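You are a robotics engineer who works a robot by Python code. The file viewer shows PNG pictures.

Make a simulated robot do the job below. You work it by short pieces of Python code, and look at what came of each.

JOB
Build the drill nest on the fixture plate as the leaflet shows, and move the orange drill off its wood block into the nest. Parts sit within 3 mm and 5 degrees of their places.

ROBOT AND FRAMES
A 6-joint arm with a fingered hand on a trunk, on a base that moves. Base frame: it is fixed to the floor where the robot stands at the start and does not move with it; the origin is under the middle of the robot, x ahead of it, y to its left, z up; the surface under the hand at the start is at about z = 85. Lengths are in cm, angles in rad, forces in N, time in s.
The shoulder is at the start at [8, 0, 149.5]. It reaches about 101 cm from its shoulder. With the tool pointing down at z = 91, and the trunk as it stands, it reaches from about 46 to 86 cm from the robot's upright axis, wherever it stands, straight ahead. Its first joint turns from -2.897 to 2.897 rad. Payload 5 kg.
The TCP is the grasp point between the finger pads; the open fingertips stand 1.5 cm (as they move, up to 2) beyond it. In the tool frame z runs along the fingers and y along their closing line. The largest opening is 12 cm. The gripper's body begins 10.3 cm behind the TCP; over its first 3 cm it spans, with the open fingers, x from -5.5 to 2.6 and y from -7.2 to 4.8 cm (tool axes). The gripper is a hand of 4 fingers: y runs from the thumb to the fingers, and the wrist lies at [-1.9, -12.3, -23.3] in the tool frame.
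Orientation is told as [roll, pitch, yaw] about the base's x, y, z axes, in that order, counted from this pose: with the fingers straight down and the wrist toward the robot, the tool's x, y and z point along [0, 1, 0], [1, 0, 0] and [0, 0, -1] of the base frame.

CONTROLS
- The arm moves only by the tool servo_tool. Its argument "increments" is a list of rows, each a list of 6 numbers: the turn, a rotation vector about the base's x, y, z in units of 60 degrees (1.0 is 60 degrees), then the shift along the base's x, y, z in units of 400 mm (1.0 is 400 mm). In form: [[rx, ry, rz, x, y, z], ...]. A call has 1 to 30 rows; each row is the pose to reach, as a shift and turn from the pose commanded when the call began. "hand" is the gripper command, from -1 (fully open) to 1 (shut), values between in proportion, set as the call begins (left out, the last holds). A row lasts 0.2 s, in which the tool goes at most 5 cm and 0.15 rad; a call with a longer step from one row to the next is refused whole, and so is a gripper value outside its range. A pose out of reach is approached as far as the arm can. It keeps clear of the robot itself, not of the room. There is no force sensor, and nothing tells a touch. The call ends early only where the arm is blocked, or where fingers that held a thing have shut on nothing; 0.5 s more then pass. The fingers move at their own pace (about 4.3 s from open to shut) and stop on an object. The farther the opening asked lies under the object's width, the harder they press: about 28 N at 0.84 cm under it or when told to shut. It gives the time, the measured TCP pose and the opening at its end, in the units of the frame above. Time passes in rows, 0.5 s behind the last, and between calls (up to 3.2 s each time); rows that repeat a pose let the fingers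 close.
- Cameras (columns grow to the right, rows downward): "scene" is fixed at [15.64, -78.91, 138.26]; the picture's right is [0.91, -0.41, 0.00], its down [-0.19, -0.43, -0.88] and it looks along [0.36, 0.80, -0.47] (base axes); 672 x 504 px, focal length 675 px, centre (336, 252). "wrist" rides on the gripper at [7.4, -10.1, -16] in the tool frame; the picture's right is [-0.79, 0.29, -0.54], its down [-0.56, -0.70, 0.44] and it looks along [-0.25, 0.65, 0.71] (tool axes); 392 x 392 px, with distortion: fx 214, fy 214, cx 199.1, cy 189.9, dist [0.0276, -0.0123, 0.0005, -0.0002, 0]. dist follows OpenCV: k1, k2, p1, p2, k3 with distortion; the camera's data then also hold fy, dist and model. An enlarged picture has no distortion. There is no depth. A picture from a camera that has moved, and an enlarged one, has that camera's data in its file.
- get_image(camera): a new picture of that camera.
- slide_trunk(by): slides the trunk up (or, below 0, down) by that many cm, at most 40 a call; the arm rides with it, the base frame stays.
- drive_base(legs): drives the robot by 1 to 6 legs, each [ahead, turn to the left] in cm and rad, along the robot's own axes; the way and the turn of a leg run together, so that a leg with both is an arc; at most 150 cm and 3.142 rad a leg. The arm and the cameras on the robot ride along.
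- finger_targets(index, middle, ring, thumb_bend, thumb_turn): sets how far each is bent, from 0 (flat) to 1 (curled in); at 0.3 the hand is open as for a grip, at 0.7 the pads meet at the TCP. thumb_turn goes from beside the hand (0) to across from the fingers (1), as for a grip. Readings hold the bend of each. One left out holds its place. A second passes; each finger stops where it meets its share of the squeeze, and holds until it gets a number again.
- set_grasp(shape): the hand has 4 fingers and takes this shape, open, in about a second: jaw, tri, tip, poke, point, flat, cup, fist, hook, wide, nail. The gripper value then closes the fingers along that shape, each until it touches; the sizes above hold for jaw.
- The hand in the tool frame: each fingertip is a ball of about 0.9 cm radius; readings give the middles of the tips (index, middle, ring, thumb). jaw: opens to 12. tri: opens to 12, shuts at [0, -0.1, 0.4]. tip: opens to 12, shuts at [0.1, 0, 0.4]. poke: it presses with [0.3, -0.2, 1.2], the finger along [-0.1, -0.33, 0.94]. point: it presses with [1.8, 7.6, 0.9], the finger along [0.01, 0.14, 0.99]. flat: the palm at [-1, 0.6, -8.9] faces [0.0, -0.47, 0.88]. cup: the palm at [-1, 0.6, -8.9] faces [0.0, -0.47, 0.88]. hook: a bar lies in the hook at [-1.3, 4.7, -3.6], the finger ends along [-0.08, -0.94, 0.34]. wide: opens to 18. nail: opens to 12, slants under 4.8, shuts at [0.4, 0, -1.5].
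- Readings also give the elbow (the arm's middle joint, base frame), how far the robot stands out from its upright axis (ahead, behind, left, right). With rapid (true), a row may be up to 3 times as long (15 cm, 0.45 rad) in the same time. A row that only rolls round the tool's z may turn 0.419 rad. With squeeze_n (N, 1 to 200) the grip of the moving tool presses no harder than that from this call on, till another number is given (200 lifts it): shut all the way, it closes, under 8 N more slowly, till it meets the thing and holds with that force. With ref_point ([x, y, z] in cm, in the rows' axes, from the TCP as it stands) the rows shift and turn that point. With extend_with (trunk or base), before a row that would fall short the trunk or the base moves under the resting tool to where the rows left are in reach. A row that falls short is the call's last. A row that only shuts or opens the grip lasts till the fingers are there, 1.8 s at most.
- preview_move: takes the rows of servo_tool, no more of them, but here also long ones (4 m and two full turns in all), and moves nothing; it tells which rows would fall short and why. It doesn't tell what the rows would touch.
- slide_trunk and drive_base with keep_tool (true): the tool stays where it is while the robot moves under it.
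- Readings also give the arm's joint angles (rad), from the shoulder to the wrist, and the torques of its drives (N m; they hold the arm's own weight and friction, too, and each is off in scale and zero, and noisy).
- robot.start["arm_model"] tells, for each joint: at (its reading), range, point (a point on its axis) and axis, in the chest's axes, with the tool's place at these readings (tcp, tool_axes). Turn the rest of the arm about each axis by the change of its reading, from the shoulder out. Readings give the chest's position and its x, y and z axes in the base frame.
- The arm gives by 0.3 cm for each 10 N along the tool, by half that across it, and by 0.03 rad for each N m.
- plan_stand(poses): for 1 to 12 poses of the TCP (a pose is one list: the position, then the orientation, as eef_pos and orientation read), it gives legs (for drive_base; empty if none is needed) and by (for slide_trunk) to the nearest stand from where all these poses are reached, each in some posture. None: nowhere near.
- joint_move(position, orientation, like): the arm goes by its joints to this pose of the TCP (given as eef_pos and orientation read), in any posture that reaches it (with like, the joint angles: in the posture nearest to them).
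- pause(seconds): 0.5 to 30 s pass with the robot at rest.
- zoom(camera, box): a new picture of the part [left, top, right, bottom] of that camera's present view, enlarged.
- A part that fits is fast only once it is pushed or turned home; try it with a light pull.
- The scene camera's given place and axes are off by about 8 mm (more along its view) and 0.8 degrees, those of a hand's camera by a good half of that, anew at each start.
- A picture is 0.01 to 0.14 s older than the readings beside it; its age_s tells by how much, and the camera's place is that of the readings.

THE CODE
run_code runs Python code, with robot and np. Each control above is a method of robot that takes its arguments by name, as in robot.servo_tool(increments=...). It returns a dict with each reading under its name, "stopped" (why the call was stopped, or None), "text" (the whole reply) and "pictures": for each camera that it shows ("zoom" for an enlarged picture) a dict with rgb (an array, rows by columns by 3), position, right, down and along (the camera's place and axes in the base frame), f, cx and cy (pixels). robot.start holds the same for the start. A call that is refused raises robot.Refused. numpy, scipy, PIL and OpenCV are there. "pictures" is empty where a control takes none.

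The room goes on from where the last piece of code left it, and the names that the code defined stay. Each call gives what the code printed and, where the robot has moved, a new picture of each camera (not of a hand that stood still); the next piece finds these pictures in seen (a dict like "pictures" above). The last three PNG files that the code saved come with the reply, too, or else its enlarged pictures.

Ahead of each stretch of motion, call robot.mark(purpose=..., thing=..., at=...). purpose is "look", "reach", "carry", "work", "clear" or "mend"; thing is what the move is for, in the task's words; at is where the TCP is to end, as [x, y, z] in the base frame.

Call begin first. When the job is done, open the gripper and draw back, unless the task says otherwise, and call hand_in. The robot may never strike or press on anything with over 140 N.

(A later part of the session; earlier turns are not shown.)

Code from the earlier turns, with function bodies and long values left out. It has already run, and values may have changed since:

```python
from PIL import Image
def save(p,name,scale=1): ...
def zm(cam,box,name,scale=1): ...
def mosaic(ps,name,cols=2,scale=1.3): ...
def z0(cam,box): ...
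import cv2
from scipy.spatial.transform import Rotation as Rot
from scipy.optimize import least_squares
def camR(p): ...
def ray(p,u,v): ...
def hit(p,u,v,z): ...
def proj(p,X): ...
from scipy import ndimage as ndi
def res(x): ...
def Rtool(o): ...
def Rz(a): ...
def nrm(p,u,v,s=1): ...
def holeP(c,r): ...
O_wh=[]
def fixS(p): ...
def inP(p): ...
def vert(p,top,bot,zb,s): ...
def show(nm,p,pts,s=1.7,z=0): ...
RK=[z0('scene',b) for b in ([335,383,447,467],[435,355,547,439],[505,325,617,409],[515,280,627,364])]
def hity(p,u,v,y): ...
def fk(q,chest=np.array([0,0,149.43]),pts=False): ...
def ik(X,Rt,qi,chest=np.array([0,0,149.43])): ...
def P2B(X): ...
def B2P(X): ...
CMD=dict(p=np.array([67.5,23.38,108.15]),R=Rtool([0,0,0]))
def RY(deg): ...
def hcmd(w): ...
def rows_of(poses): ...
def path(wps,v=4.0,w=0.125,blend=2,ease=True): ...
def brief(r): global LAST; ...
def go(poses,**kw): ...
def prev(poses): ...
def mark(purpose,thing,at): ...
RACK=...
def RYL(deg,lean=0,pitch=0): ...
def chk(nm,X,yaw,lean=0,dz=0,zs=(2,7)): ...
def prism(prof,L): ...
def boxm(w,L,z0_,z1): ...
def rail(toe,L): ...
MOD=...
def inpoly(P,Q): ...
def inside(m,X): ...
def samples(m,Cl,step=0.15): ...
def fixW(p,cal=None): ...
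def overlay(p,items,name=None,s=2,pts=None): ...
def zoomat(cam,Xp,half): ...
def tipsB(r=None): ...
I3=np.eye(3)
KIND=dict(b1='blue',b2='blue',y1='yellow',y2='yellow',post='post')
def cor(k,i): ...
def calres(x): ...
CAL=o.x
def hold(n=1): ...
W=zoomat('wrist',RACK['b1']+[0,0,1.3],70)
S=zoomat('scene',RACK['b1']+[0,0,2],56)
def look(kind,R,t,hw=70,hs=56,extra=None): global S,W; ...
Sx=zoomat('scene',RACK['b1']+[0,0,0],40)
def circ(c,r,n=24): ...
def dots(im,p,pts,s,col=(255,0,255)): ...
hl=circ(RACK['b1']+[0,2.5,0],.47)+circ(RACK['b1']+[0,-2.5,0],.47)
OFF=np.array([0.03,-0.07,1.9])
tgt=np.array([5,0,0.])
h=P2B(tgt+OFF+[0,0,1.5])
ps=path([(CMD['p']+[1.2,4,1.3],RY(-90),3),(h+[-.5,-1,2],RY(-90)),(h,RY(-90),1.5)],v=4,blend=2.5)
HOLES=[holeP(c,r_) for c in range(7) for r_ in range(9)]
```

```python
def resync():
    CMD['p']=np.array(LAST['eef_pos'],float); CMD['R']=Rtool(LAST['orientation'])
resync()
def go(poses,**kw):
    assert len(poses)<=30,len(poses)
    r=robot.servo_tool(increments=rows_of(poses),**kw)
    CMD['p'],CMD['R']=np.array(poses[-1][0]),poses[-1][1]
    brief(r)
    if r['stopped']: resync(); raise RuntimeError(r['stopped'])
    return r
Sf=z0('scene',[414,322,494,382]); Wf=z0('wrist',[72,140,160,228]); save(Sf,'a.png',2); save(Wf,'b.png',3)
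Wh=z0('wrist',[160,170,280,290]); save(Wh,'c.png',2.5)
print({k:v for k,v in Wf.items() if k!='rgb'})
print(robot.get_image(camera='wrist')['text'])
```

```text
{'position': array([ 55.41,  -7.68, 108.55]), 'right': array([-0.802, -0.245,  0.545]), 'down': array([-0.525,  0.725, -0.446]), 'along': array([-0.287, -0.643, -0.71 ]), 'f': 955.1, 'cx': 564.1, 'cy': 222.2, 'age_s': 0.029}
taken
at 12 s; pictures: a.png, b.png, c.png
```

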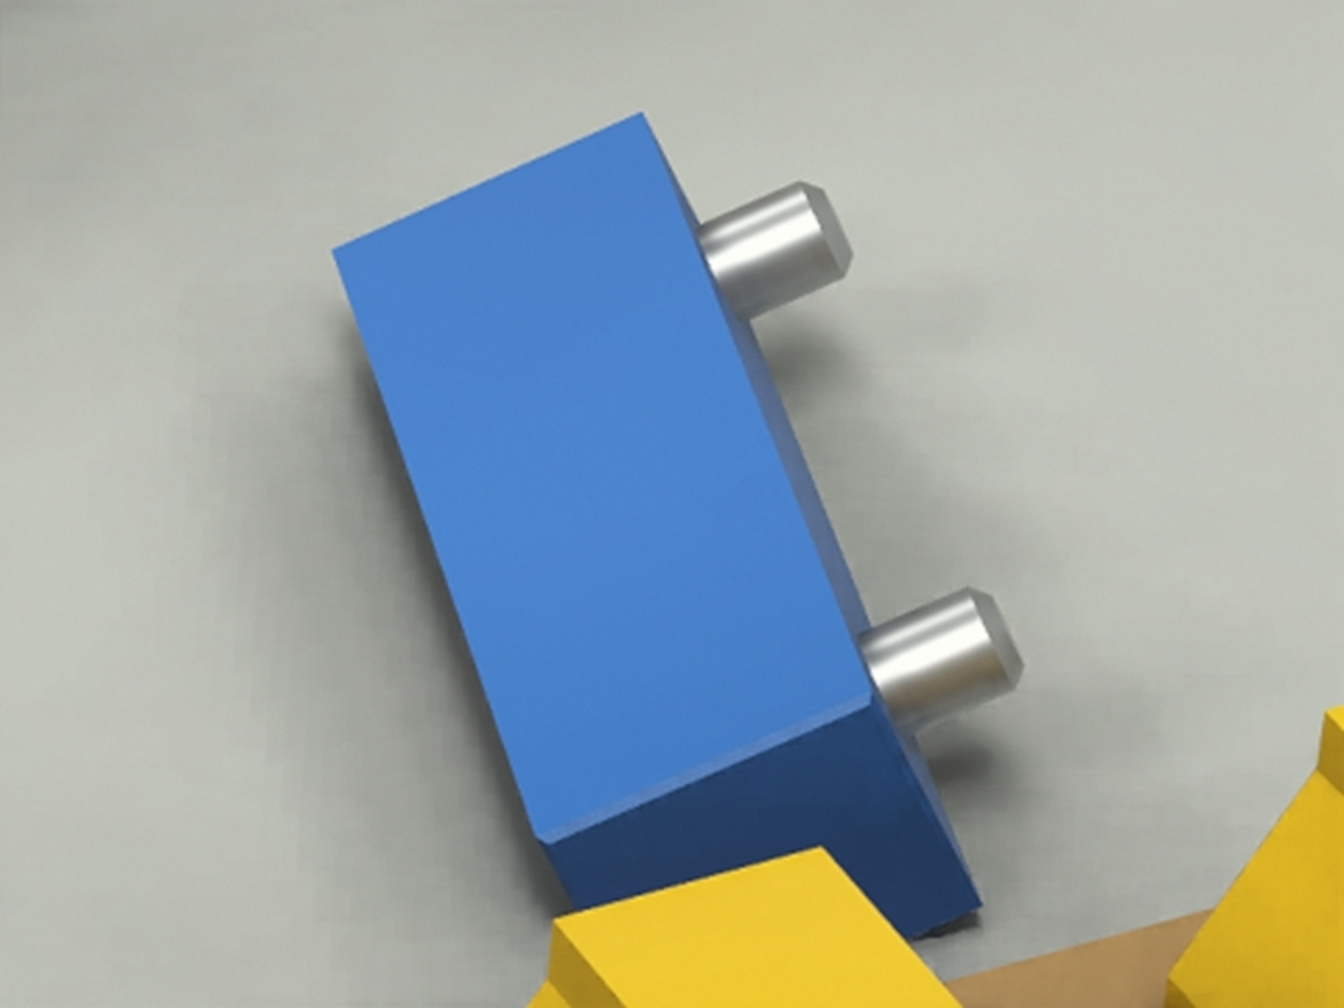

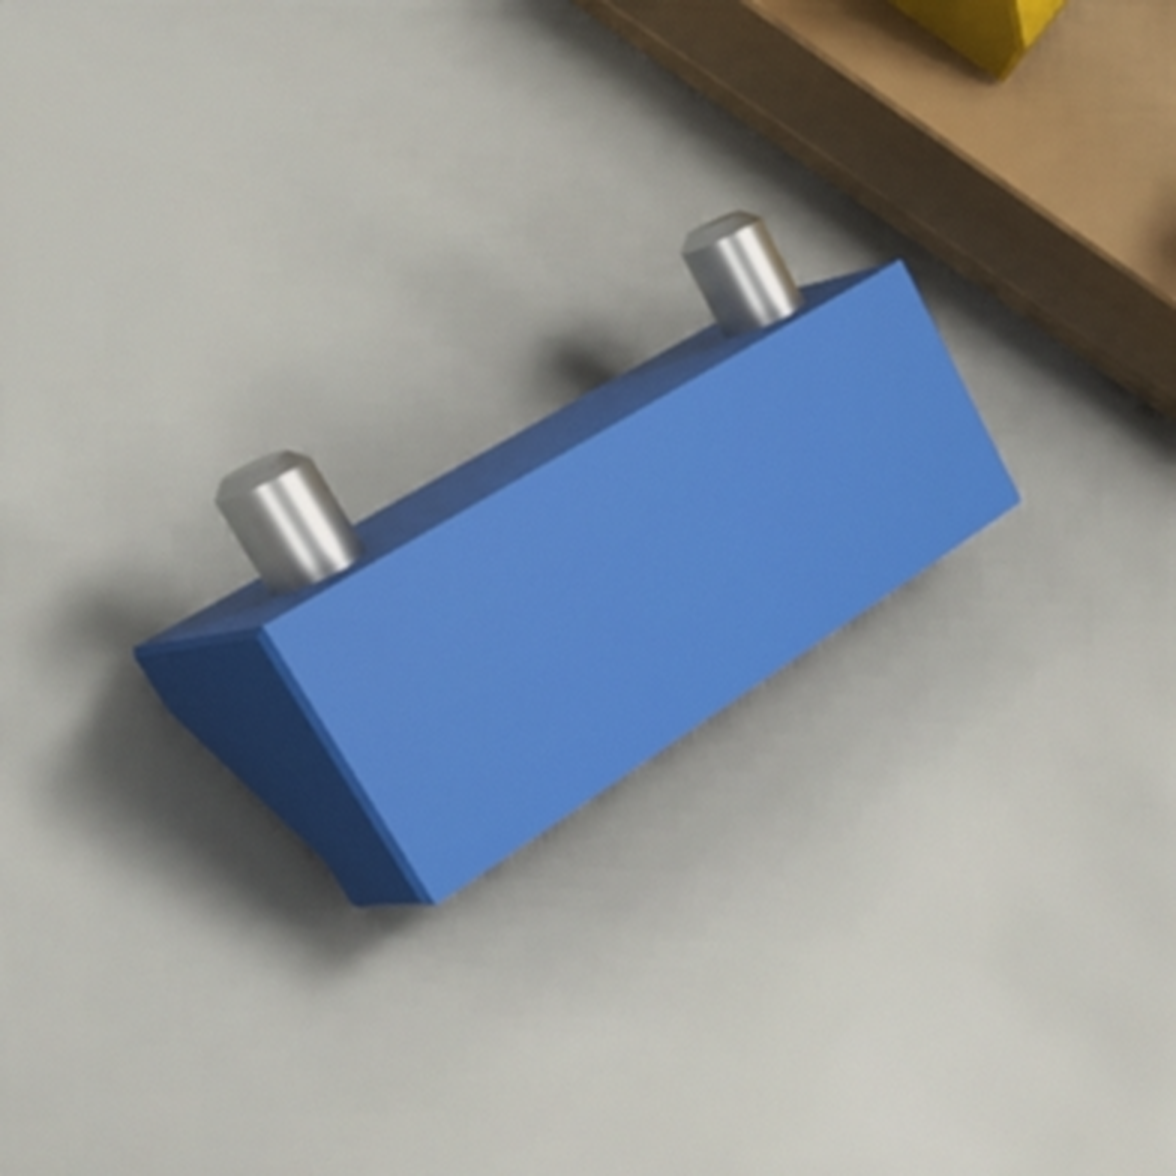

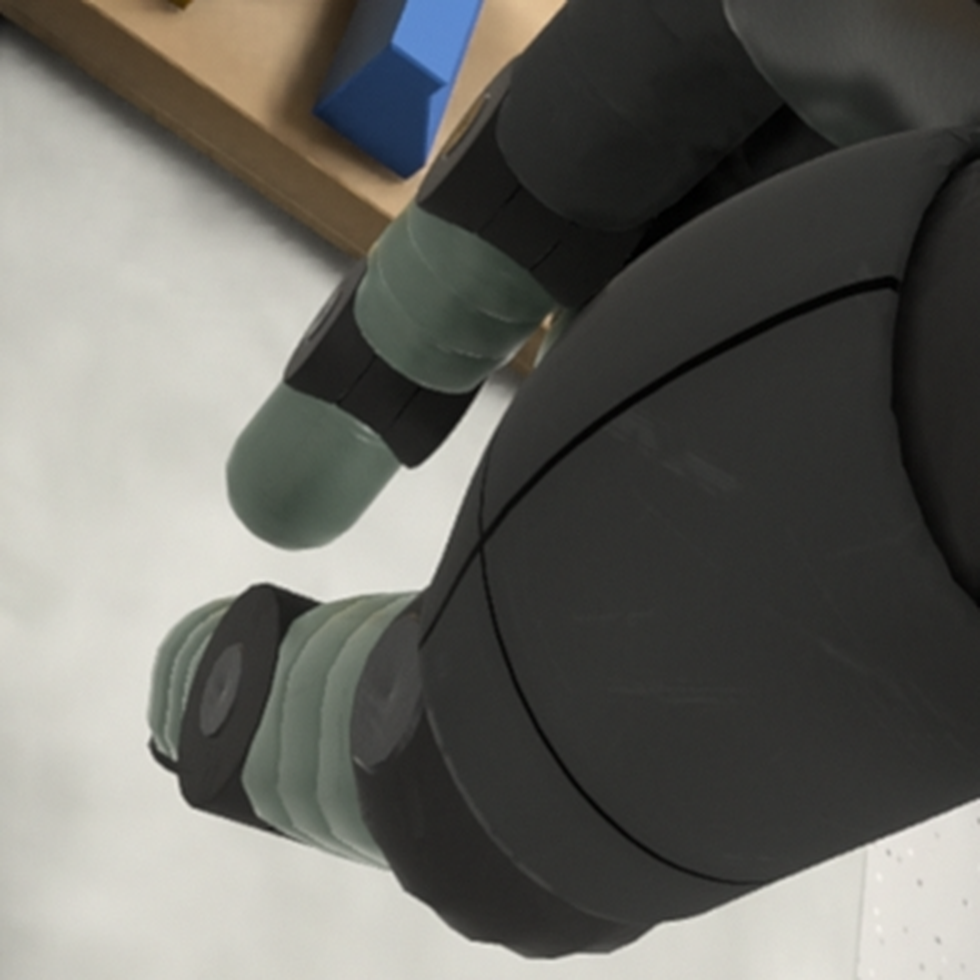

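```python
def colormask(rgb,kind):
    g=np.asarray(rgb).astype(float); R_,G_,B_=g[...,0],g[...,1],g[...,2]; s_=g.sum(-1)+20
    if kind=='blue': return (B_-R_)/s_>0.1
    if kind=='yellow': return ((R_+G_)/2-B_)/s_>0.24
    if kind=='green': return (G_-(R_+B_)/2)/s_>0.13
    if kind=='post': return (g.max(-1)<135)&(g.max(-1)-g.min(-1)<28)
def edge_obs(p,kind,R,t,rng_cm):
    X,D,sil=samples(MOD[kind],R.T@(p['position']-t),0.12)
    Xw=X@R.T+t; uv=proj(p,Xw); tg=proj(p,Xw+0.05*D@R.T)-uv; ln=np.linalg.norm(tg,axis=1); tg/=ln[:,None]+1e-9; n=np.stack([-tg[:,1],tg[:,0]],1)
    sc=p['f']/((t-p['position'])@p['along']); k=max(3,int(rng_cm*sc))
    img=cv2.GaussianBlur(np.asarray(p['rgb']).astype(np.float32),(0,0),0.9); h_,w_=img.shape[:2]
    ss=np.arange(-k-5,k+5.01,.5); out=[]
    for i in range(len(X)):
        if not(k+6<uv[i,0]<w_-k-6 and k+6<uv[i,1]<h_-k-6): continue
        pr_=np.mean([cv2.remap(img,(uv[i,0]-.5+ss*n[i,0]+a*tg[i,0]).astype(np.float32)[None],(uv[i,1]-.5+ss*n[i,1]+a*tg[i,1]).astype(np.float32)[None],cv2.INTER_LINEAR)[0] for a in(-1.5,0,1.5)],0)
        m=colormask(pr_,kind); gd=np.zeros(len(ss)); d_=pr_[2:]-pr_[:-2]; gd[1:-1]=np.sqrt((d_@[.3,.59,.11])**2*2+0.3*(d_**2).sum(1))
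        best=None
        for j in range(9,len(ss)-9):
            if gd[j]>=gd[j-1] and gd[j]>gd[j+1] and gd[j]>2.5:
                a,b=m[j-8],m[j+8]
                if (sil[i] and a!=b) or (not sil[i] and a and b):
                    scv=gd[j]/(1+(ss[j]/k)**2*2)
                    if best is None or scv>best[0]: best=(scv,ss[j]+.25*(gd[j-1]-gd[j+1])/(gd[j-1]-2*gd[j]+gd[j+1]))
        if best: out.append(np.r_[X[i],uv[i]+best[1]*n[i],n[i],sc])
    return np.array(out).reshape(-1,8)
def hole_obs(p,holes=None):
    gr=np.asarray(p['rgb']).astype(np.float32).mean(2); out=[]; g_=np.arange(-.95,.951,.025); GX,GY=np.meshgrid(g_,g_)
    for Hc in (HOLES if holes is None else holes):
        if (Hc-p['position'])@p['along']<3: continue
        uv=proj(p,np.stack([GX.ravel()+Hc[0],GY.ravel()+Hc[1],0*GX.ravel()-0.03],1))-.5
        if uv.min()<0 or uv[:,0].max()>gr.shape[1]-1 or uv[:,1].max()>gr.shape[0]-1: continue
        w=cv2.remap(gr,uv[:,0].reshape(GX.shape).astype(np.float32),uv[:,1].reshape(GX.shape).astype(np.float32),cv2.INTER_LINEAR)
        bg=np.median(w); lo=np.percentile(w,4)
        if bg-lo<20: continue
        l,n=ndi.label(w<(bg*.55+lo*.45)); k=l[38,38]
        if k==0: continue
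        m=ndi.binary_fill_holes(l==k); rad=np.sqrt(m.sum()/np.pi)*.025; c=np.array([GX[m].mean(),GY[m].mean()]); ev=np.linalg.eigvalsh(np.cov(GX[m],GY[m]))
        if not(.36<rad<.52) or ev[1]/ev[0]>1.3: continue
        out.append(np.r_[Hc[0],Hc[1],-.03,proj(p,[Hc[0]+c[0],Hc[1]+c[1],-.03])[0],rad])
    return np.array(out).reshape(-1,6)
def movecam(p,x):
    q=dict(p); q['position']=p['position']+x[:3]; q['right'],q['down'],q['along']=(Rot.from_rotvec(x[3:]).as_matrix()@camR(p)).T; return q
def eres(p,E,R,t): return ((proj(p,E[:,:3]@R.T+t)-E[:,3:5])*E[:,5:7]).sum(1)/E[:,7] if len(E) else np.zeros(0)
def fit(kind,R,t,Ws,Ss,fixed=[],rngs=(.45,.3,.15,.08,.06),sig=(0.5,0.1),holes=True,quiet=False):
    Ws=[fixW(p) for p in Ws]; Ss=[inP(p) for p in Ss]; x=np.zeros(12)
    for rg in rngs:
        Rc,tc=Rot.from_rotvec(x[3:6]).as_matrix()@R,t+x[:3]
        Wc=[movecam(p,x[6:]) for p in Ws]
        EW=[edge_obs(p,kind,Rc,tc,rg) for p in Wc]; ES=[edge_obs(p,kind,Rc,tc,rg) for p in Ss]
        HO=[hole_obs(p) if holes else np.zeros((0,6)) for p in Wc]; FX=[[edge_obs(p,k,Rf,tf,rg) for k,Rf,tf in fixed] for p in Wc]
        def f(x):
            Rc,tc=Rot.from_rotvec(x[3:6]).as_matrix()@R,t+x[:3]; r=[]
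            for p,E,Hh,Fx in zip(Ws,EW,HO,FX):
                p=movecam(p,x[6:]); r.append(eres(p,E,Rc,tc))
                if len(Hh): r.append(2*((proj(p,Hh[:,:3])-Hh[:,3:5])*((Hh[:,:3]-p['position'])@p['along'])[:,None]/p['f']).ravel())
                for (k,Rf,tf),E2 in zip(fixed,Fx): r.append(eres(p,E2,Rf,tf)*.5)
            for p,E in zip(Ss,ES): r.append(eres(p,E,Rc,tc))
            r=np.concatenate(r); c=rg/3; r=np.sign(r)*c*np.sqrt(np.log1p((r/c)**2))
            return np.r_[r/0.05,x[:3]/sig[0],x[3:6]/sig[1],x[6:9]/.15,x[9:]/.006]
        o=least_squares(f,x); x=o.x
    Rc,tc=Rot.from_rotvec(x[3:6]).as_matrix()@R,t+x[:3]
    sd=np.sqrt(np.diag(np.linalg.inv(o.jac.T@o.jac)))
    if not quiet: print(kind,'t',tc,'euler',Rot.from_matrix(Rc).as_euler('yxz',degrees=True),'sd',sd[:3],np.degrees(sd[3:6]),'cam',x[6:],'nW',[len(e) for e in EW],'nS',[len(e) for e in ES],'nH',[len(h) for h in HO],'rms',round(float(np.std(o.fun[:-12])*.05),3))
    global CAMX; CAMX=x[6:]
    if Ws: overlay(movecam(Ws[0],x[6:]),[(kind,Rc,tc)]+fixed,'a.png',2.5,HOLES)
    if Ss: overlay(Ss[0],[(kind,Rc,tc)],'b.png',1.5)
    return Rc,tc
V=MOD['blue'][0]['V']; Sp,Wp=inP(Sf),fixW(Wf)
ob=[(Sp,2,8,(332,250)),(Sp,2,7,(642,112)),(Sp,2,2,(545,842)),(Sp,2,1,(872,702)),(Sp,2,0,(984,906)),(Wp,3,8,(430,905)),(Wp,3,7,(262,630)),(Wp,3,2,(1021,498)),(Wp,3,1,(902,260)),(Wp,3,6,(133,653))]
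def f(x): 
    R=Rot.from_rotvec(x[3:]).as_matrix(); return np.concatenate([proj(p,R@V[i]+x[:3])[0]-np.array(uv)/s_ for p,s_,i,uv in ob])
o=least_squares(f,[0,-24,0,0,-2,0]); print(o.x,o.fun)
Wall=z0('wrist',[0,60,330,390])
FIX=[(KIND[k],I3,RACK[k]) for k in('b2','y1','y2')]
Rf,tf=fit('blue',Rot.from_rotvec(o.x[3:]).as_matrix(),o.x[:3],[Wf,Wall],[Sf],FIX,rngs=(.2,.1,.06))
print(V@Rf.T+tf); print(hole_obs(fixW(Wall))[:,5])
def tri(p1,uv1,p2,uv2):
    d1,d2=ray(p1,*uv1),ray(p2,*uv2); s_=np.linalg.lstsq(np.stack([d1,-d2],1),p2['position']-p1['position'],rcond=None)[0]
    a,b=p1['position']+s_[0]*d1,p2['position']+s_[1]*d2; return (a+b)/2,np.linalg.norm(a-b)
for uv in [(700,225),(750,320),(800,181),(845,276),(822,189),(853,255)]:
    d=ray(Sp,uv[0]/2,uv[1]/2); n=Rf[:,0]; X=Sp['position']+d*((tf-Sp['position'])@n)/(d@n); print(Rf.T@(X-tf))
```

```text
[  4.888 -23.977  -0.154  -0.289  -2.022  -0.186] [ 0.067  0.364 -5.991  2.008  0.392 -0.222 -2.291 -1.352 -3.275  1.798 -0.57  -4.981 -0.242 -2.886 -3.892 -4.122 -3.102 -2.355 -1.764 -3.192]
blue t [  4.891 -23.942  -0.141] euler [-119.687    0.237  -16.86 ] sd [0.007 0.013 0.013] [0.216 0.238 0.096] cam [ 0.133 -0.074 -0.013  0.001  0.     0.002] nW [209, 209] nS [184] nH [0, 6] rms 0.019
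[[  4.505 -27.519  -1.328]
 [  3.451 -27.208   0.6  ]
 [  1.374 -26.573  -0.638]
 [  1.953 -26.744  -1.698]
 [  2.394 -26.879  -1.435]
 [  4.065 -27.385  -1.591]
 [  6.559 -20.744  -1.299]
 [  5.504 -20.433   0.63 ]
 [  3.427 -19.798  -0.609]
 [  4.007 -19.969  -1.668]
 [  4.447 -20.103  -1.406]
 [  6.118 -20.609  -1.561]]
[0.423 0.411 0.397 0.404 0.397 0.417]
[-0.     3.042 -0.103]
[-0.     1.769 -0.187]
[-0.     2.982 -0.937]
[-0.     1.738 -0.976]
[-0.     2.779 -1.069]
[-0.     1.917 -1.092]
at 12 s; pictures: a.png, b.png
```

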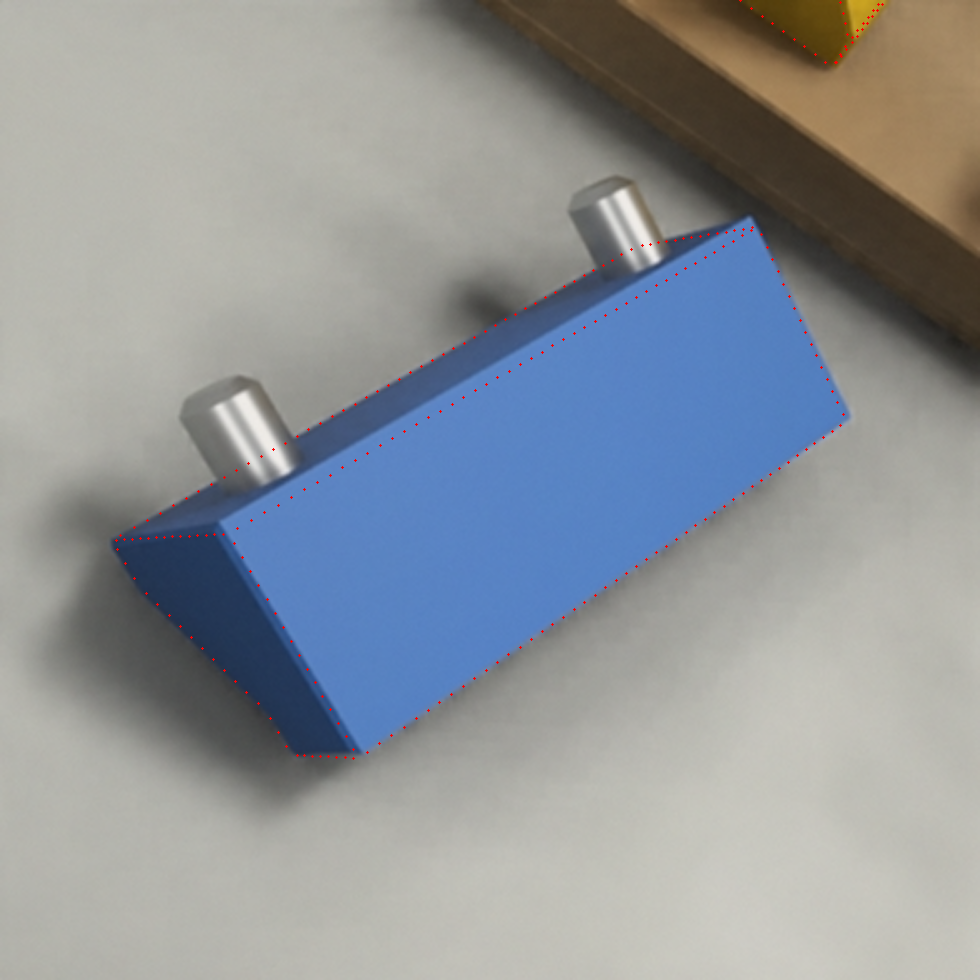

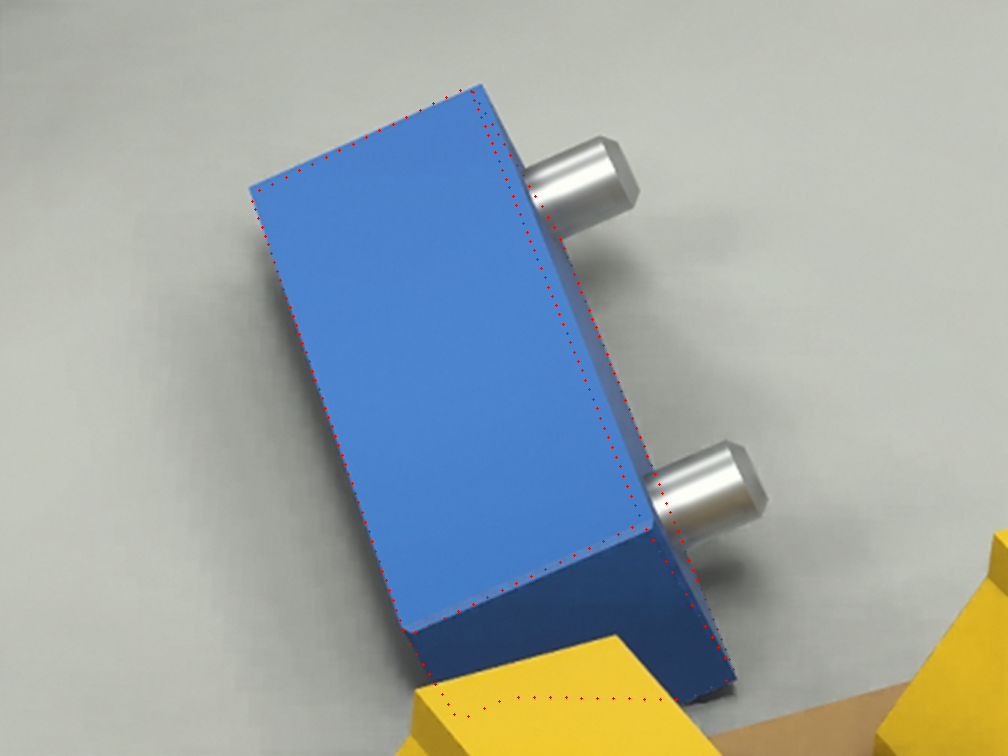

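```python
Wc=movecam(fixW(Wf),CAMX)
for nm,a,b in [('bt+',(332,250),(436,903)),('bb+',(642,112),(268,627)),('bt-',(537,832),(1021,498)),('bb-',(868,690),(902,260))]:
    X,e=tri(Sp,np.array(a)/2,Wc,np.array(b)/3); print(nm,X,round(e,3),Rf.T@(X-tf))
r=robot.get_image(camera='wrist'); print(r.keys())
Wn=movecam(fixW(Wall),CAMX)
for X in [holeP(c,r_) for c in (1,3,5) for r_ in (7,8)]+[cor(k,i) for k in('b2','y1','y2') for i in(2,7)]:
    O_wh.append((camR(Wall),np.array(Wall['position']),X,nrm(Wall,*proj(Wn,X)[0])))
o=least_squares(calres,CAL); print(CAL); CAL=o.x; print(CAL,o.cost)
def chkR(nm,Xp,R,qi=None,dz=0):
    ch=np.array([0,0,LAST['chest position'][2]+dz]); q,e=ik(P2B(Xp),R,LAST['joint angles'] if qi is None else qi,ch); P=fk(q,ch,True)[2]
    print(nm,q,round(e,2),'elbow',P[3],'wrist',P[5]); return q
chkR('pick',[4,-23.7,0],RYL(-107,25))
for yw in(-107,-90,-70): chkR('rel',[0,-21,0.5],RYL(yw,-46)); chkR('regr',[0,-21,0.5],RYL(yw,30))
chkR('fin',[5,0,2],RYL(-90,-12));chkR('fin',[5,0,5],RYL(-90,-12))
print('rack far edge',hit(inP(RK[0]),600/2,252/2,0),hit(inP(RK[2]),250/2,483/2,0))
```

```text
bt+ [  3.408 -19.81   -0.495] 0.031 [0.976 3.523 2.456]
bb+ [  5.606 -20.487   0.664] 0.012 [ 0.843  3.518 -0.115]
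bt- [  1.361 -26.558  -0.478] 0.052 [ 1.017 -3.528  2.435]
bb- [  3.553 -27.226   0.65 ] 0.038 [ 0.862 -3.527 -0.114]
dict_keys(['stopped', 'text', 'taken', 'pictures'])
[53.596  0.94  86.665 -0.049  0.26  -0.294 -0.09   0.004  0.001 -0.001]
[53.596  0.988 86.664 -0.049  0.226 -0.3   -0.108  0.005  0.    -0.002] 8.567409172241524
pick [ 0.175  0.107  0.     1.505 -0.726 -1.369  1.951] 0.0 elbow [ 16.077  -1.434 109.424] wrist [ 49.668  -7.379 106.961]
rel [ 0.211  0.874  0.     0.208 -0.571 -1.805  1.494] 2.15 elbow [ 40.951  -7.059 126.327] wrist [ 68.515 -12.958 106.955]
regr [ 0.107 -0.039  0.     1.656 -0.769 -1.355  2.056] 0.0 elbow [ 10.251  -0.247 108.655] wrist [ 44.181  -3.904 106.372]
rel [ 0.139  0.845  0.     0.208 -0.721 -1.731  1.338] 0.41 elbow [ 40.689  -4.565 125.351] wrist [ 68.033  -8.377 105.162]
regr [ 0.218 -0.131  0.     1.75  -0.635 -1.091  1.726] 0.0 elbow [  6.526   0.322 108.619] wrist [ 39.847  -7.059 106.371]
rel [ 0.066  0.517  0.     0.832 -0.898 -1.763  0.937] 0.0 elbow [ 31.429  -1.554 116.01 ] wrist [ 63.656  -3.683 104.752]
regr [ 0.408 -0.178  0.     1.793 -0.267 -0.845  1.138] 0.0 elbow [  4.872   1.346 108.733] wrist [ 36.194 -12.189 106.371]
fin [-0.234  0.461  0.     1.139 -0.604 -1.928  1.662] 0.0 elbow [ 28.968   4.988 114.739] wrist [ 62.123  12.88  111.865]
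fin [-0.234  0.457  0.     1.233 -0.625 -2.002  1.606] 0.0 elbow [ 28.851   4.96  114.665] wrist [ 62.123  12.88  114.864]
rack far edge [ -8.161 -29.533   0.   ] [ 10.535 -29.566   0.   ]
at 12 s; pictures: none, as the robot has not moved
```

```python
def rail(toe,L): return [prism([(-toe,0),(.86,0),(.86,2.56),(-toe+1,2.56),(-toe+1,2.02),(-toe,.57)],L)]
MOD['blue']=rail(1.35,7.1); MOD['yellow']=rail(2.1,6.78); V=MOD['blue'][0]['V']
for k in RACK: RACK[k]=RACK[k]+[0.02,0.02,-0.04]
FIX=[(KIND[k],I3,RACK[k]) for k in('b2','y1','y2')]
def Ry(deg): return Rot.from_euler('y',deg,degrees=True).as_matrix()
Rf,tf=fit('blue',Rz(np.radians(-16.9))@Ry(-116.5),np.array([4.94,-23.97,-0.12]),[Wf,Wall],[Sf],FIX,rngs=(.15,.1,.06),sig=(.2,.01))
print((V@Rf.T+tf)[:,2])
PIN=np.array([0.04,-0.08,0.47])
def tcp_for(Xp,R,pin=None): return P2B(Xp)-R@(PIN if pin is None else pin)
yawf=np.degrees(np.arctan2(Rf[1,1],Rf[0,1]))-180
Rg=RYL(yawf,25); Xg=tf+Rf@[0.2,0.2,0.98]; print(yawf,Xg)
mark('mend','fallen blue rail',tcp_for(Xg,Rg))
ps=path([(tcp_for(Xg+[-1,1,4.5],Rg),Rg,1.6),(tcp_for(Xg+[0,0,2.6],Rg),Rg,0.8)],w=.08,blend=2); prev(ps)
go(ps,hand=hcmd(8.5),squeeze_n=6)
def shots(c,hw=70,hs=45):
    global W,S,WA
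    W=zoomat('wrist',c,hw); S=zoomat('scene',c,hs); WA=z0('wrist',[0,60,330,390])
shots(Xg+[0,0,1])
Rf,tf=fit('blue',Rf,tf,[W,WA],[S],FIX,rngs=(.3,.15,.08,.06),sig=(.03,.005))
def tipsP(r=None):
    # fingertips in the plate frame, corrected by the last wrist-camera fit
    C=fixW(W)['position']; return (B2P(tipsB(r))-C)@Rot.from_rotvec(CAMX[3:]).as_matrix().T+C+CAMX[:3]
print('tips in part frame after descent',(tipsP()[[0,3]]-[0,0,2.6]-tf)@Rf)
overlay(movecam(fixW(W),CAMX),[('blue',Rf,tf)],'a.png',2.5,tipsP()[[0,3]]);overlay(inP(S),[('blue',Rf,tf)],'b.png',1.5,tipsP()[[0,3]]);
```

```text
blue t [  4.961 -23.98   -0.144] euler [-116.717    0.534  -16.781] sd [0.007 0.012 0.011] [0.154 0.188 0.088] cam [ 0.119 -0.032 -0.166 -0.003  0.001  0.001] nW [254, 210] nS [222] nH [0, 6] rms 0.019
[-1.383  0.591 -0.56  -1.641 -1.398 -1.639 -1.317  0.657 -0.494 -1.574 -1.332 -1.573]
-106.78132979086786 [  4.095 -23.508  -0.404]
12 every row is in reach
fingertips at the last pose, as now bent (base frame): [[56.3, -24.2, 88.9], [53.2, -21.3, 93.9], [51.2, -20.2, 93.8], [57.0, -21.6, 88.9]]
t 14.7 stopped None pos [56.26, -22.89, 89.34] cmd [ 56.293 -22.688  89.269] ori [0.434, -0.001, -1.911] rot err [-0.     0.003  0.001] gap 8.35
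  tips [[0.02, 5.04, 0.56], [-1.15, -0.36, -5.55], [-3.26, -0.71, -6.61], [0.0, -5.22, 0.31]] bend [0.41, 0.93, 0.95, 0.43, 1.0]
  q [0.176, 0.099, 0.0, 1.592, -0.714, -1.426, 1.89] tau [-0.69, 12.93, 0.66, 11.14, -1.02, 0.56, -0.28] chest [-0.07, -0.02, 149.53] fk [ 56.217 -22.799  89.301]
blue t [  4.935 -23.969  -0.182] euler [-116.438    0.73   -16.789] sd [0.011 0.014 0.017] [0.216 0.2   0.121] cam [-0.169  0.119 -0.231 -0.001 -0.001  0.006] nW [205, 184] nS [88] nH [0, 0] rms 0.017
tips in part frame after descent [[ 0.079 -5.077  1.031]
 [ 0.23   5.184  1.183]]
at 15 s; pictures: scene, wrist, a.png, b.png
```

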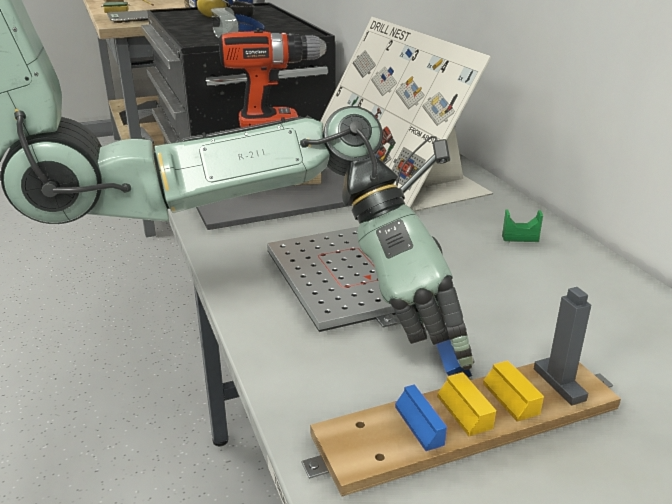

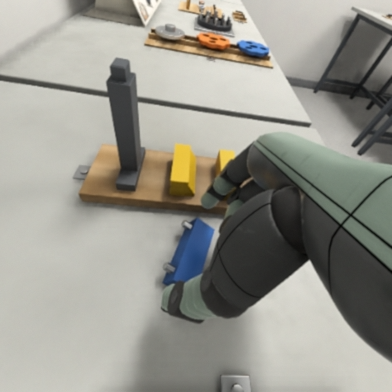

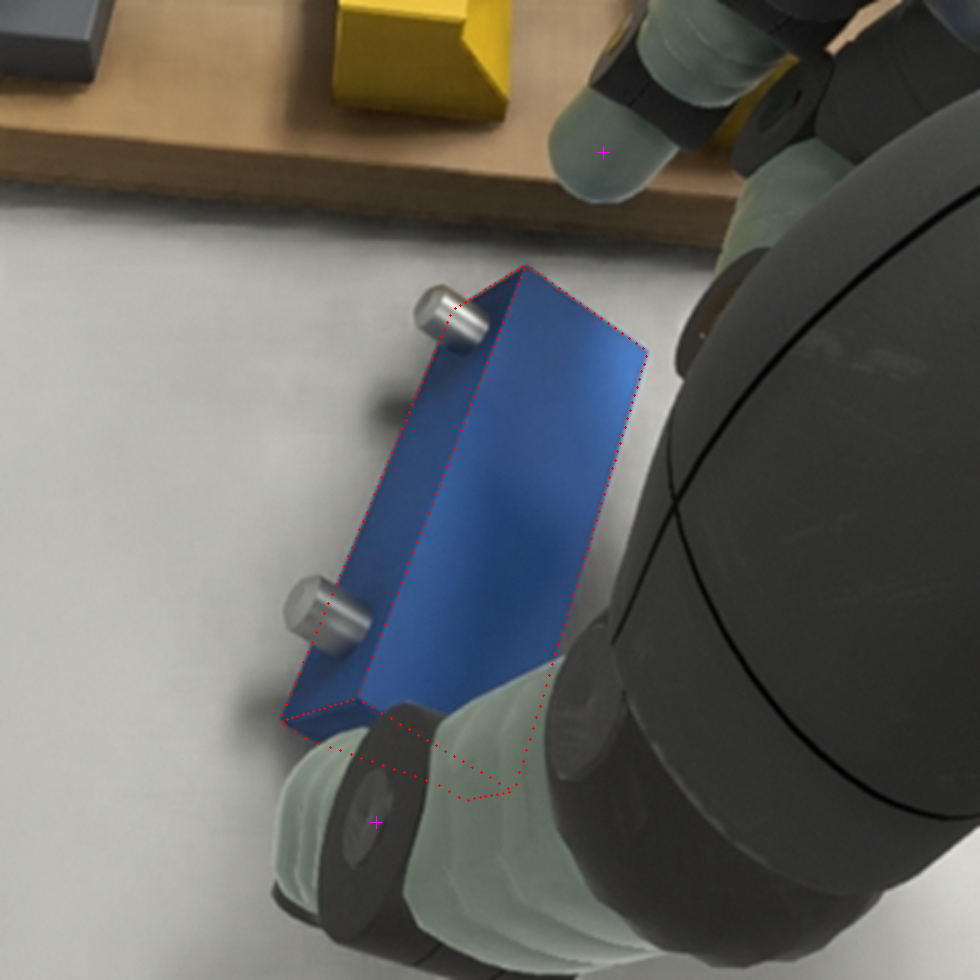

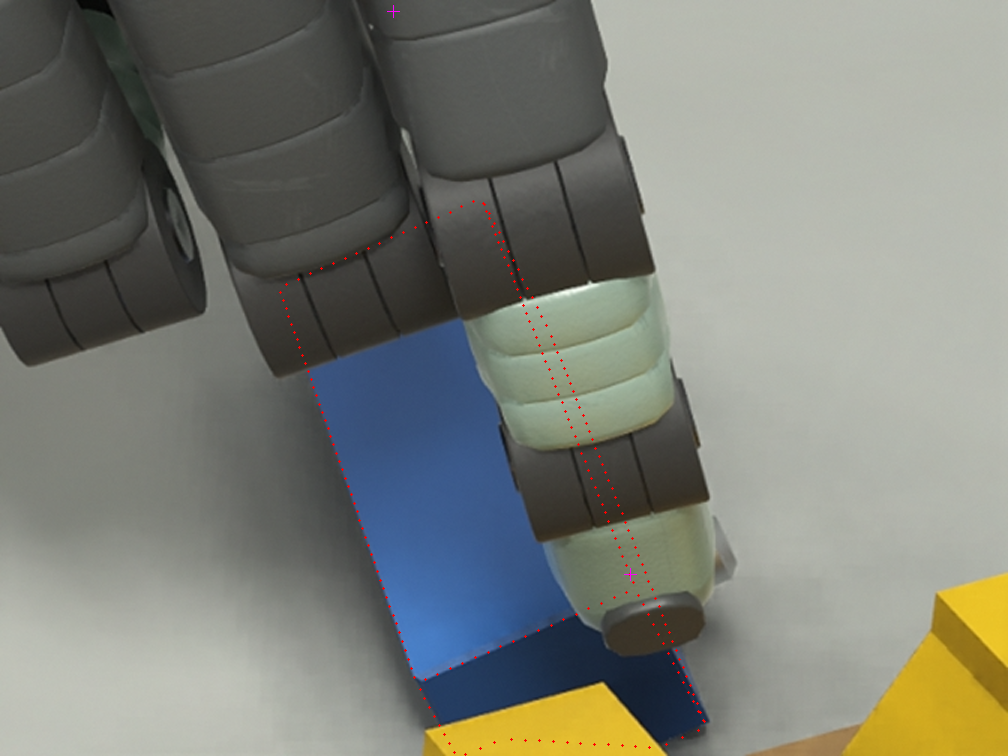

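```python
Rg=RYL(yawf,25,-1)
def dP(v): return Rz(CAL[3])@np.asarray(v,float)
go(path([(CMD['p']+dP([0.11,0.06,-2.58]),Rg)],v=0.9,blend=1.5))
r=go(hold(1),hand=hcmd(5.8),squeeze_n=6)
shots(Xg)
Rf1,tf1=fit('blue',Rf,tf,[W,WA],[S],FIX,rngs=(.3,.15,.08,.06),sig=(.2,.02))
print('tips in part frame',(tipsP()[[0,3]]-tf1)@Rf1)
```

```text
t 16.0 stopped None pos [56.5, -22.91, 86.74] cmd [ 56.406 -22.634  86.689] ori [0.442, -0.022, -1.918] rot err [-0.008 -0.003  0.002] gap 8.31
  tips [[0.0, 5.04, 0.51], [-1.15, -0.36, -5.55], [-3.26, -0.71, -6.61], [0.0, -5.22, 0.31]] bend [0.42, 0.93, 0.95, 0.43, 1.0]
  q [0.166, 0.11, 0.0, 1.496, -0.749, -1.372, 1.963] tau [0.0, 12.12, 0.58, 10.78, -1.21, 0.33, -0.25] chest [-0.06, 0.03, 149.54] fk [ 56.469 -22.932  86.827]
t 17.3 stopped None pos [56.47, -22.96, 86.7] cmd [ 56.406 -22.634  86.689] ori [0.439, -0.018, -1.92] rot err [-0.003 -0.002 -0.   ] gap 6.82
  tips [[0.01, 4.31, 0.52], [-1.09, -0.37, -6.3], [-3.34, -0.84, -7.18], [0.02, -4.32, 0.43]] bend [0.47, 0.97, 0.98, 0.47, 1.0]
  q [0.168, 0.108, 0.0, 1.497, -0.747, -1.372, 1.962] tau [-0.94, 13.14, 0.3, 10.85, -0.97, 0.43, -0.32] chest [-0.07, -0.02, 149.53] fk [ 56.327 -22.969  86.725]
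blue t [  4.942 -23.937  -0.186] euler [-116.013    0.714  -16.782] sd [0.017 0.022 0.032] [0.403 0.295 0.167] cam [-0.12  -0.034 -0.253 -0.004  0.002  0.004] nW [206, 190] nS [44] nH [0, 0] rms 0.017
tips in part frame [[ 0.067 -4.571  0.834]
 [-0.124  4.057  0.925]]
at 17 s; pictures: scene, wrist, a.png, b.png
```

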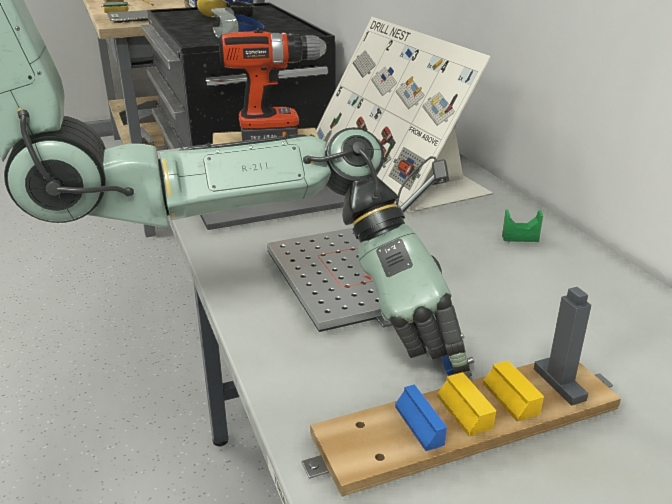

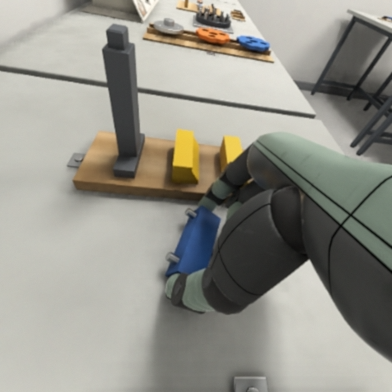

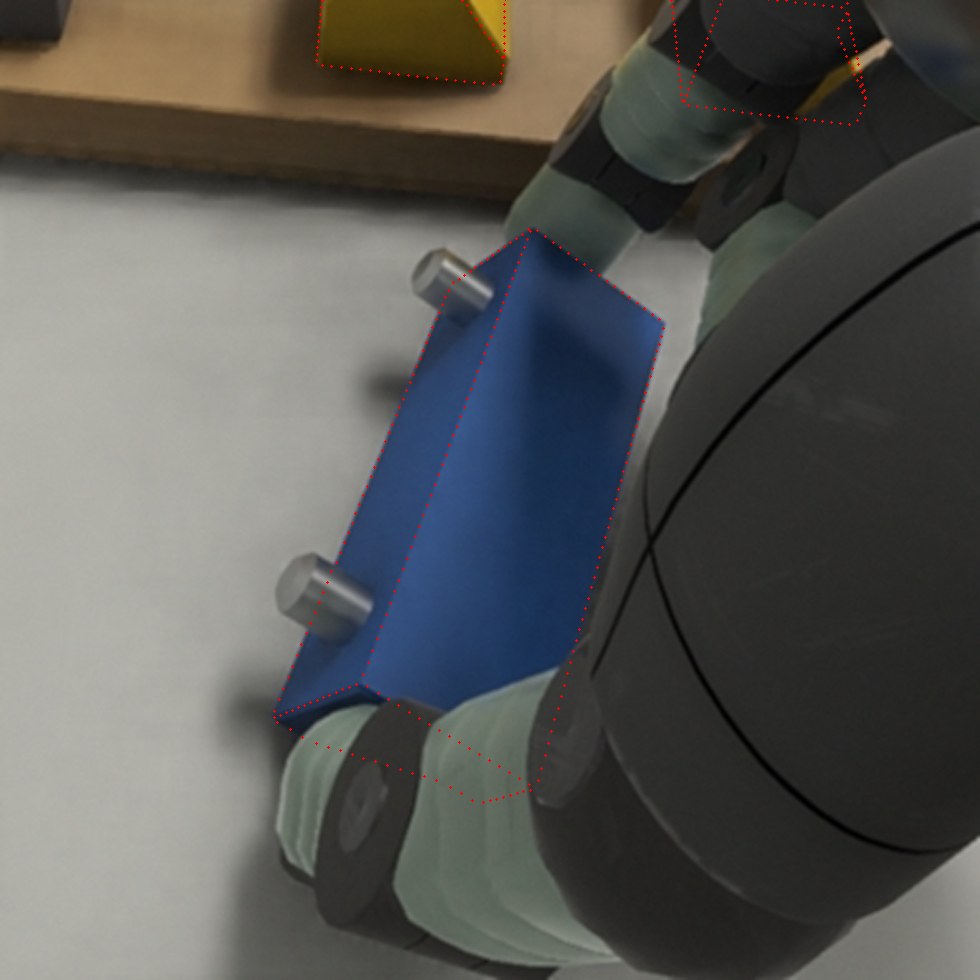

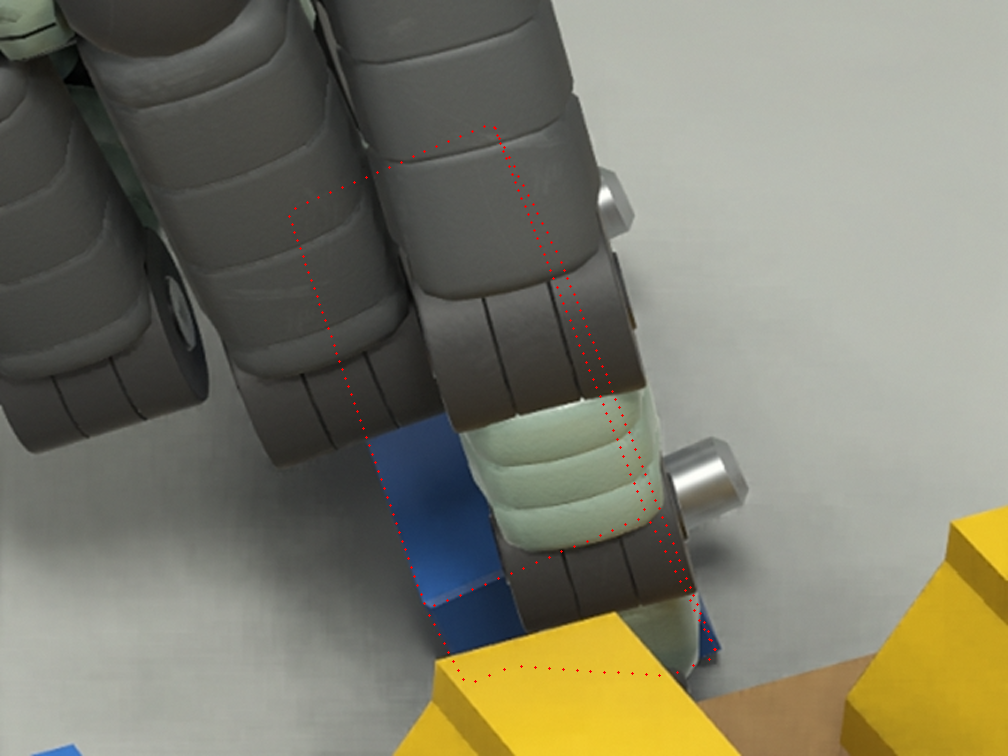

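```python
def inhand(Rp,tp):
    # part pose relative to the commanded tool pose
    return CMD['R'].T@Rz(CAL[3])@Rp, CMD['R'].T@(P2B(tp)-CMD['p'])
def tool_for(G,Rp,tp):
    R=Rz(CAL[3])@Rp@G[0].T; return P2B(tp)-R@G[1],R
def part_at(G):
    return Rz(-CAL[3])@CMD['R']@G[0],B2P(CMD['p']+CMD['R']@G[1])
G=inhand(Rz(np.radians(-16.8))@Ry(-116.5),tf1+[0,0,.06])
RB=Ry(-46); tB=np.array([-3,-21.5,-1.55])-RB@[-1.35,0,0]
pB,RtB=tool_for(G,RB,tB+[0,0,.7])
ps=path([(CMD['p']+[0,0.1,1.3],CMD['R'],0.6),(pB,RtB,2)],w=.075,blend=2); prev(ps)
mark('mend','fallen blue rail',pB-[0,0,.7])
go(ps)
Rp,tp=part_at(G); shots(tp+Rp@[0,0,1],hs=40)
Rp,tp=fit('blue',Rp,tp,[W,WA],[S],FIX)
print('tips in part frame',(tipsP()[[0,3]]-tp)@Rp); print((V@Rp.T+tp)[[0,6]])
```

```text
21 every row is in reach
fingertips at the last pose, as now bent (base frame): [[49.8, -24.7, 87.6], [54.0, -20.1, 93.1], [53.2, -19.6, 95.3], [50.2, -16.0, 87.6]]
t 21.8 stopped None pos [50.44, -20.38, 87.85] cmd [ 50.279 -20.2    87.855] ori [-0.791, -0.013, -1.607] rot err [-0.001 -0.003  0.   ] gap 6.82
  tips [[0.01, 4.31, 0.52], [-1.1, -0.34, -6.96], [-3.29, -0.44, -7.82], [0.02, -4.32, 0.43]] bend [0.47, 1.0, 1.0, 0.47, 1.0]
  q [0.143, 0.634, 0.0, 0.646, -0.782, -1.897, 1.176] tau [-0.88, 21.77, 0.49, 8.87, -1.03, -0.82, -0.2] chest [-0.04, -0.02, 149.53] fk [ 50.422 -20.377  88.009]
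blue t [ -2.114 -21.429   0.269] euler [-45.93   -0.47   -0.046] sd [0.014 0.027 0.021] [0.136 0.157 0.114] cam [-0.223  0.088  0.24   0.004 -0.     0.004] nW [199, 190] nS [312] nH [0, 0] rms 0.017
tips in part frame [[ 0.203 -4.34   0.849]
 [ 0.187  4.29   0.939]]
[[ -3.056 -24.986  -0.672]
 [ -3.05  -17.886  -0.73 ]]
at 22 s; pictures: scene, wrist, a.png, b.png
```

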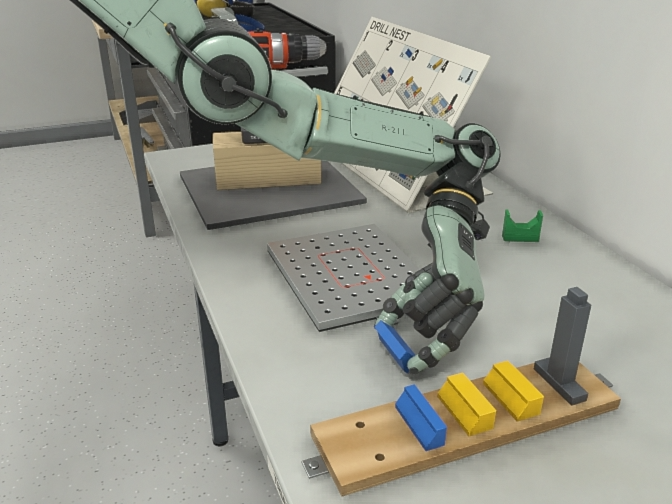

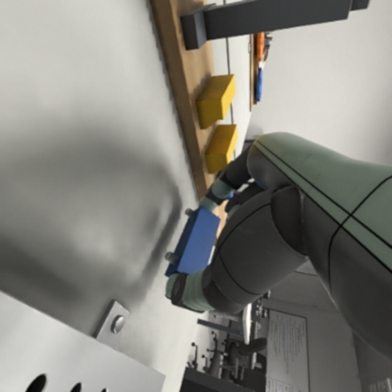

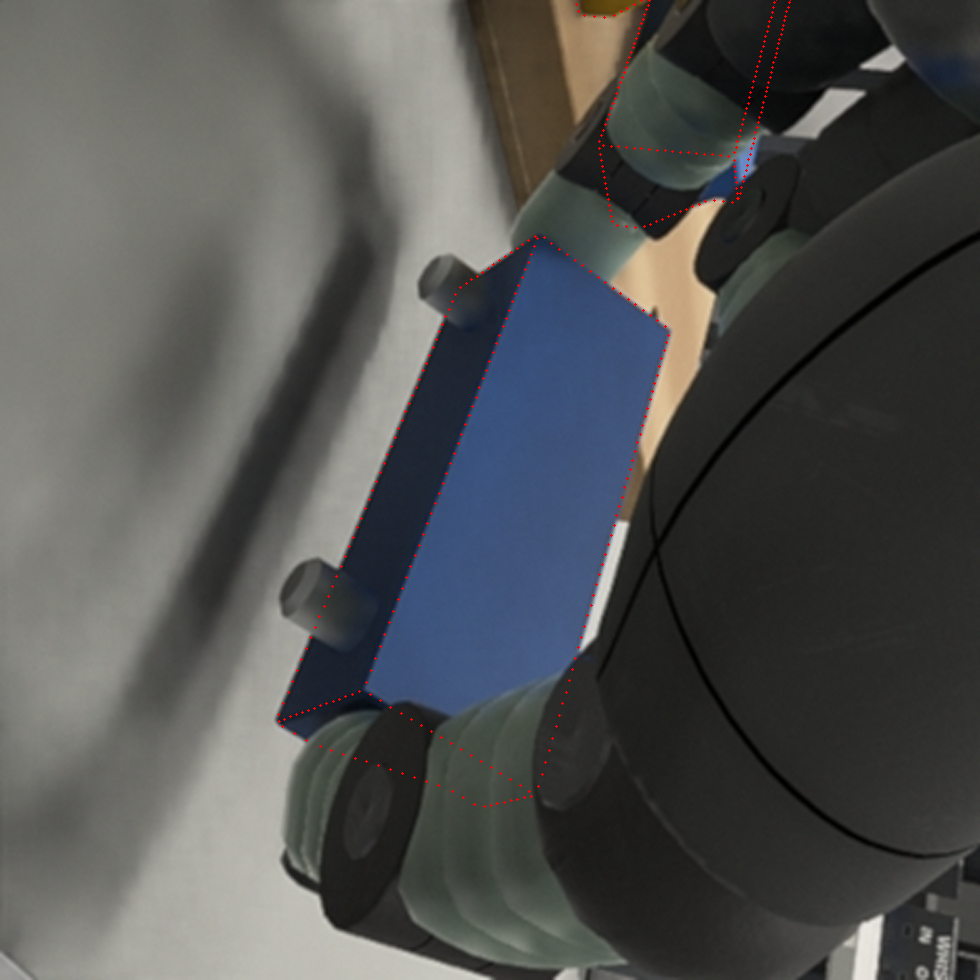

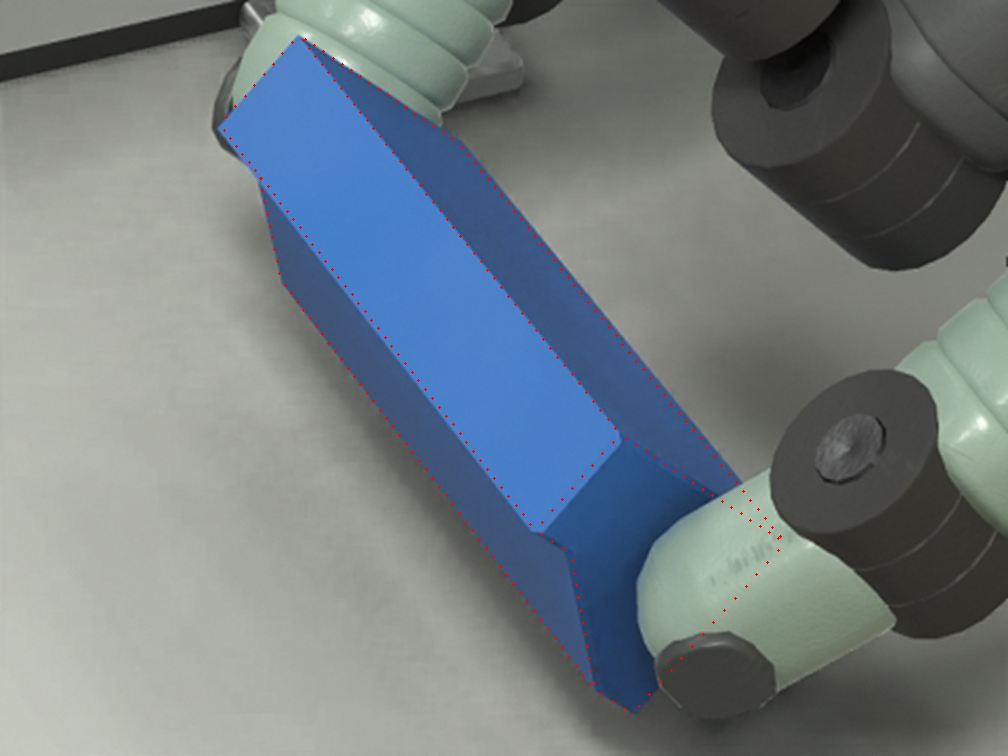

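```python
def pinpts(R,t,rad=.39,L=1.0,ch=.14):
    P=[]
    for y in(-2.5,2.5): P+=circ([0,y,0],rad)+circ([0,y,-L+ch],rad)+circ([0,y,-L],rad-ch)
    return np.array(P)@R.T+t
Wz=zoomat('wrist',tp,45); q=movecam(fixW(Wz),CAMX)
Image.fromarray(dots(overlay(q,[],None,3),q,pinpts(Rp,tp),3)).save('a.png')
Image.fromarray(dots(overlay(Sp,[],None,2),Sp,pinpts(Rf,tf),2)).save('b.png')
print(pinpts(Rp,tp)[:,2].min())
```

```text
-0.6300584583585332
at 22 s; pictures: a.png, b.png
```

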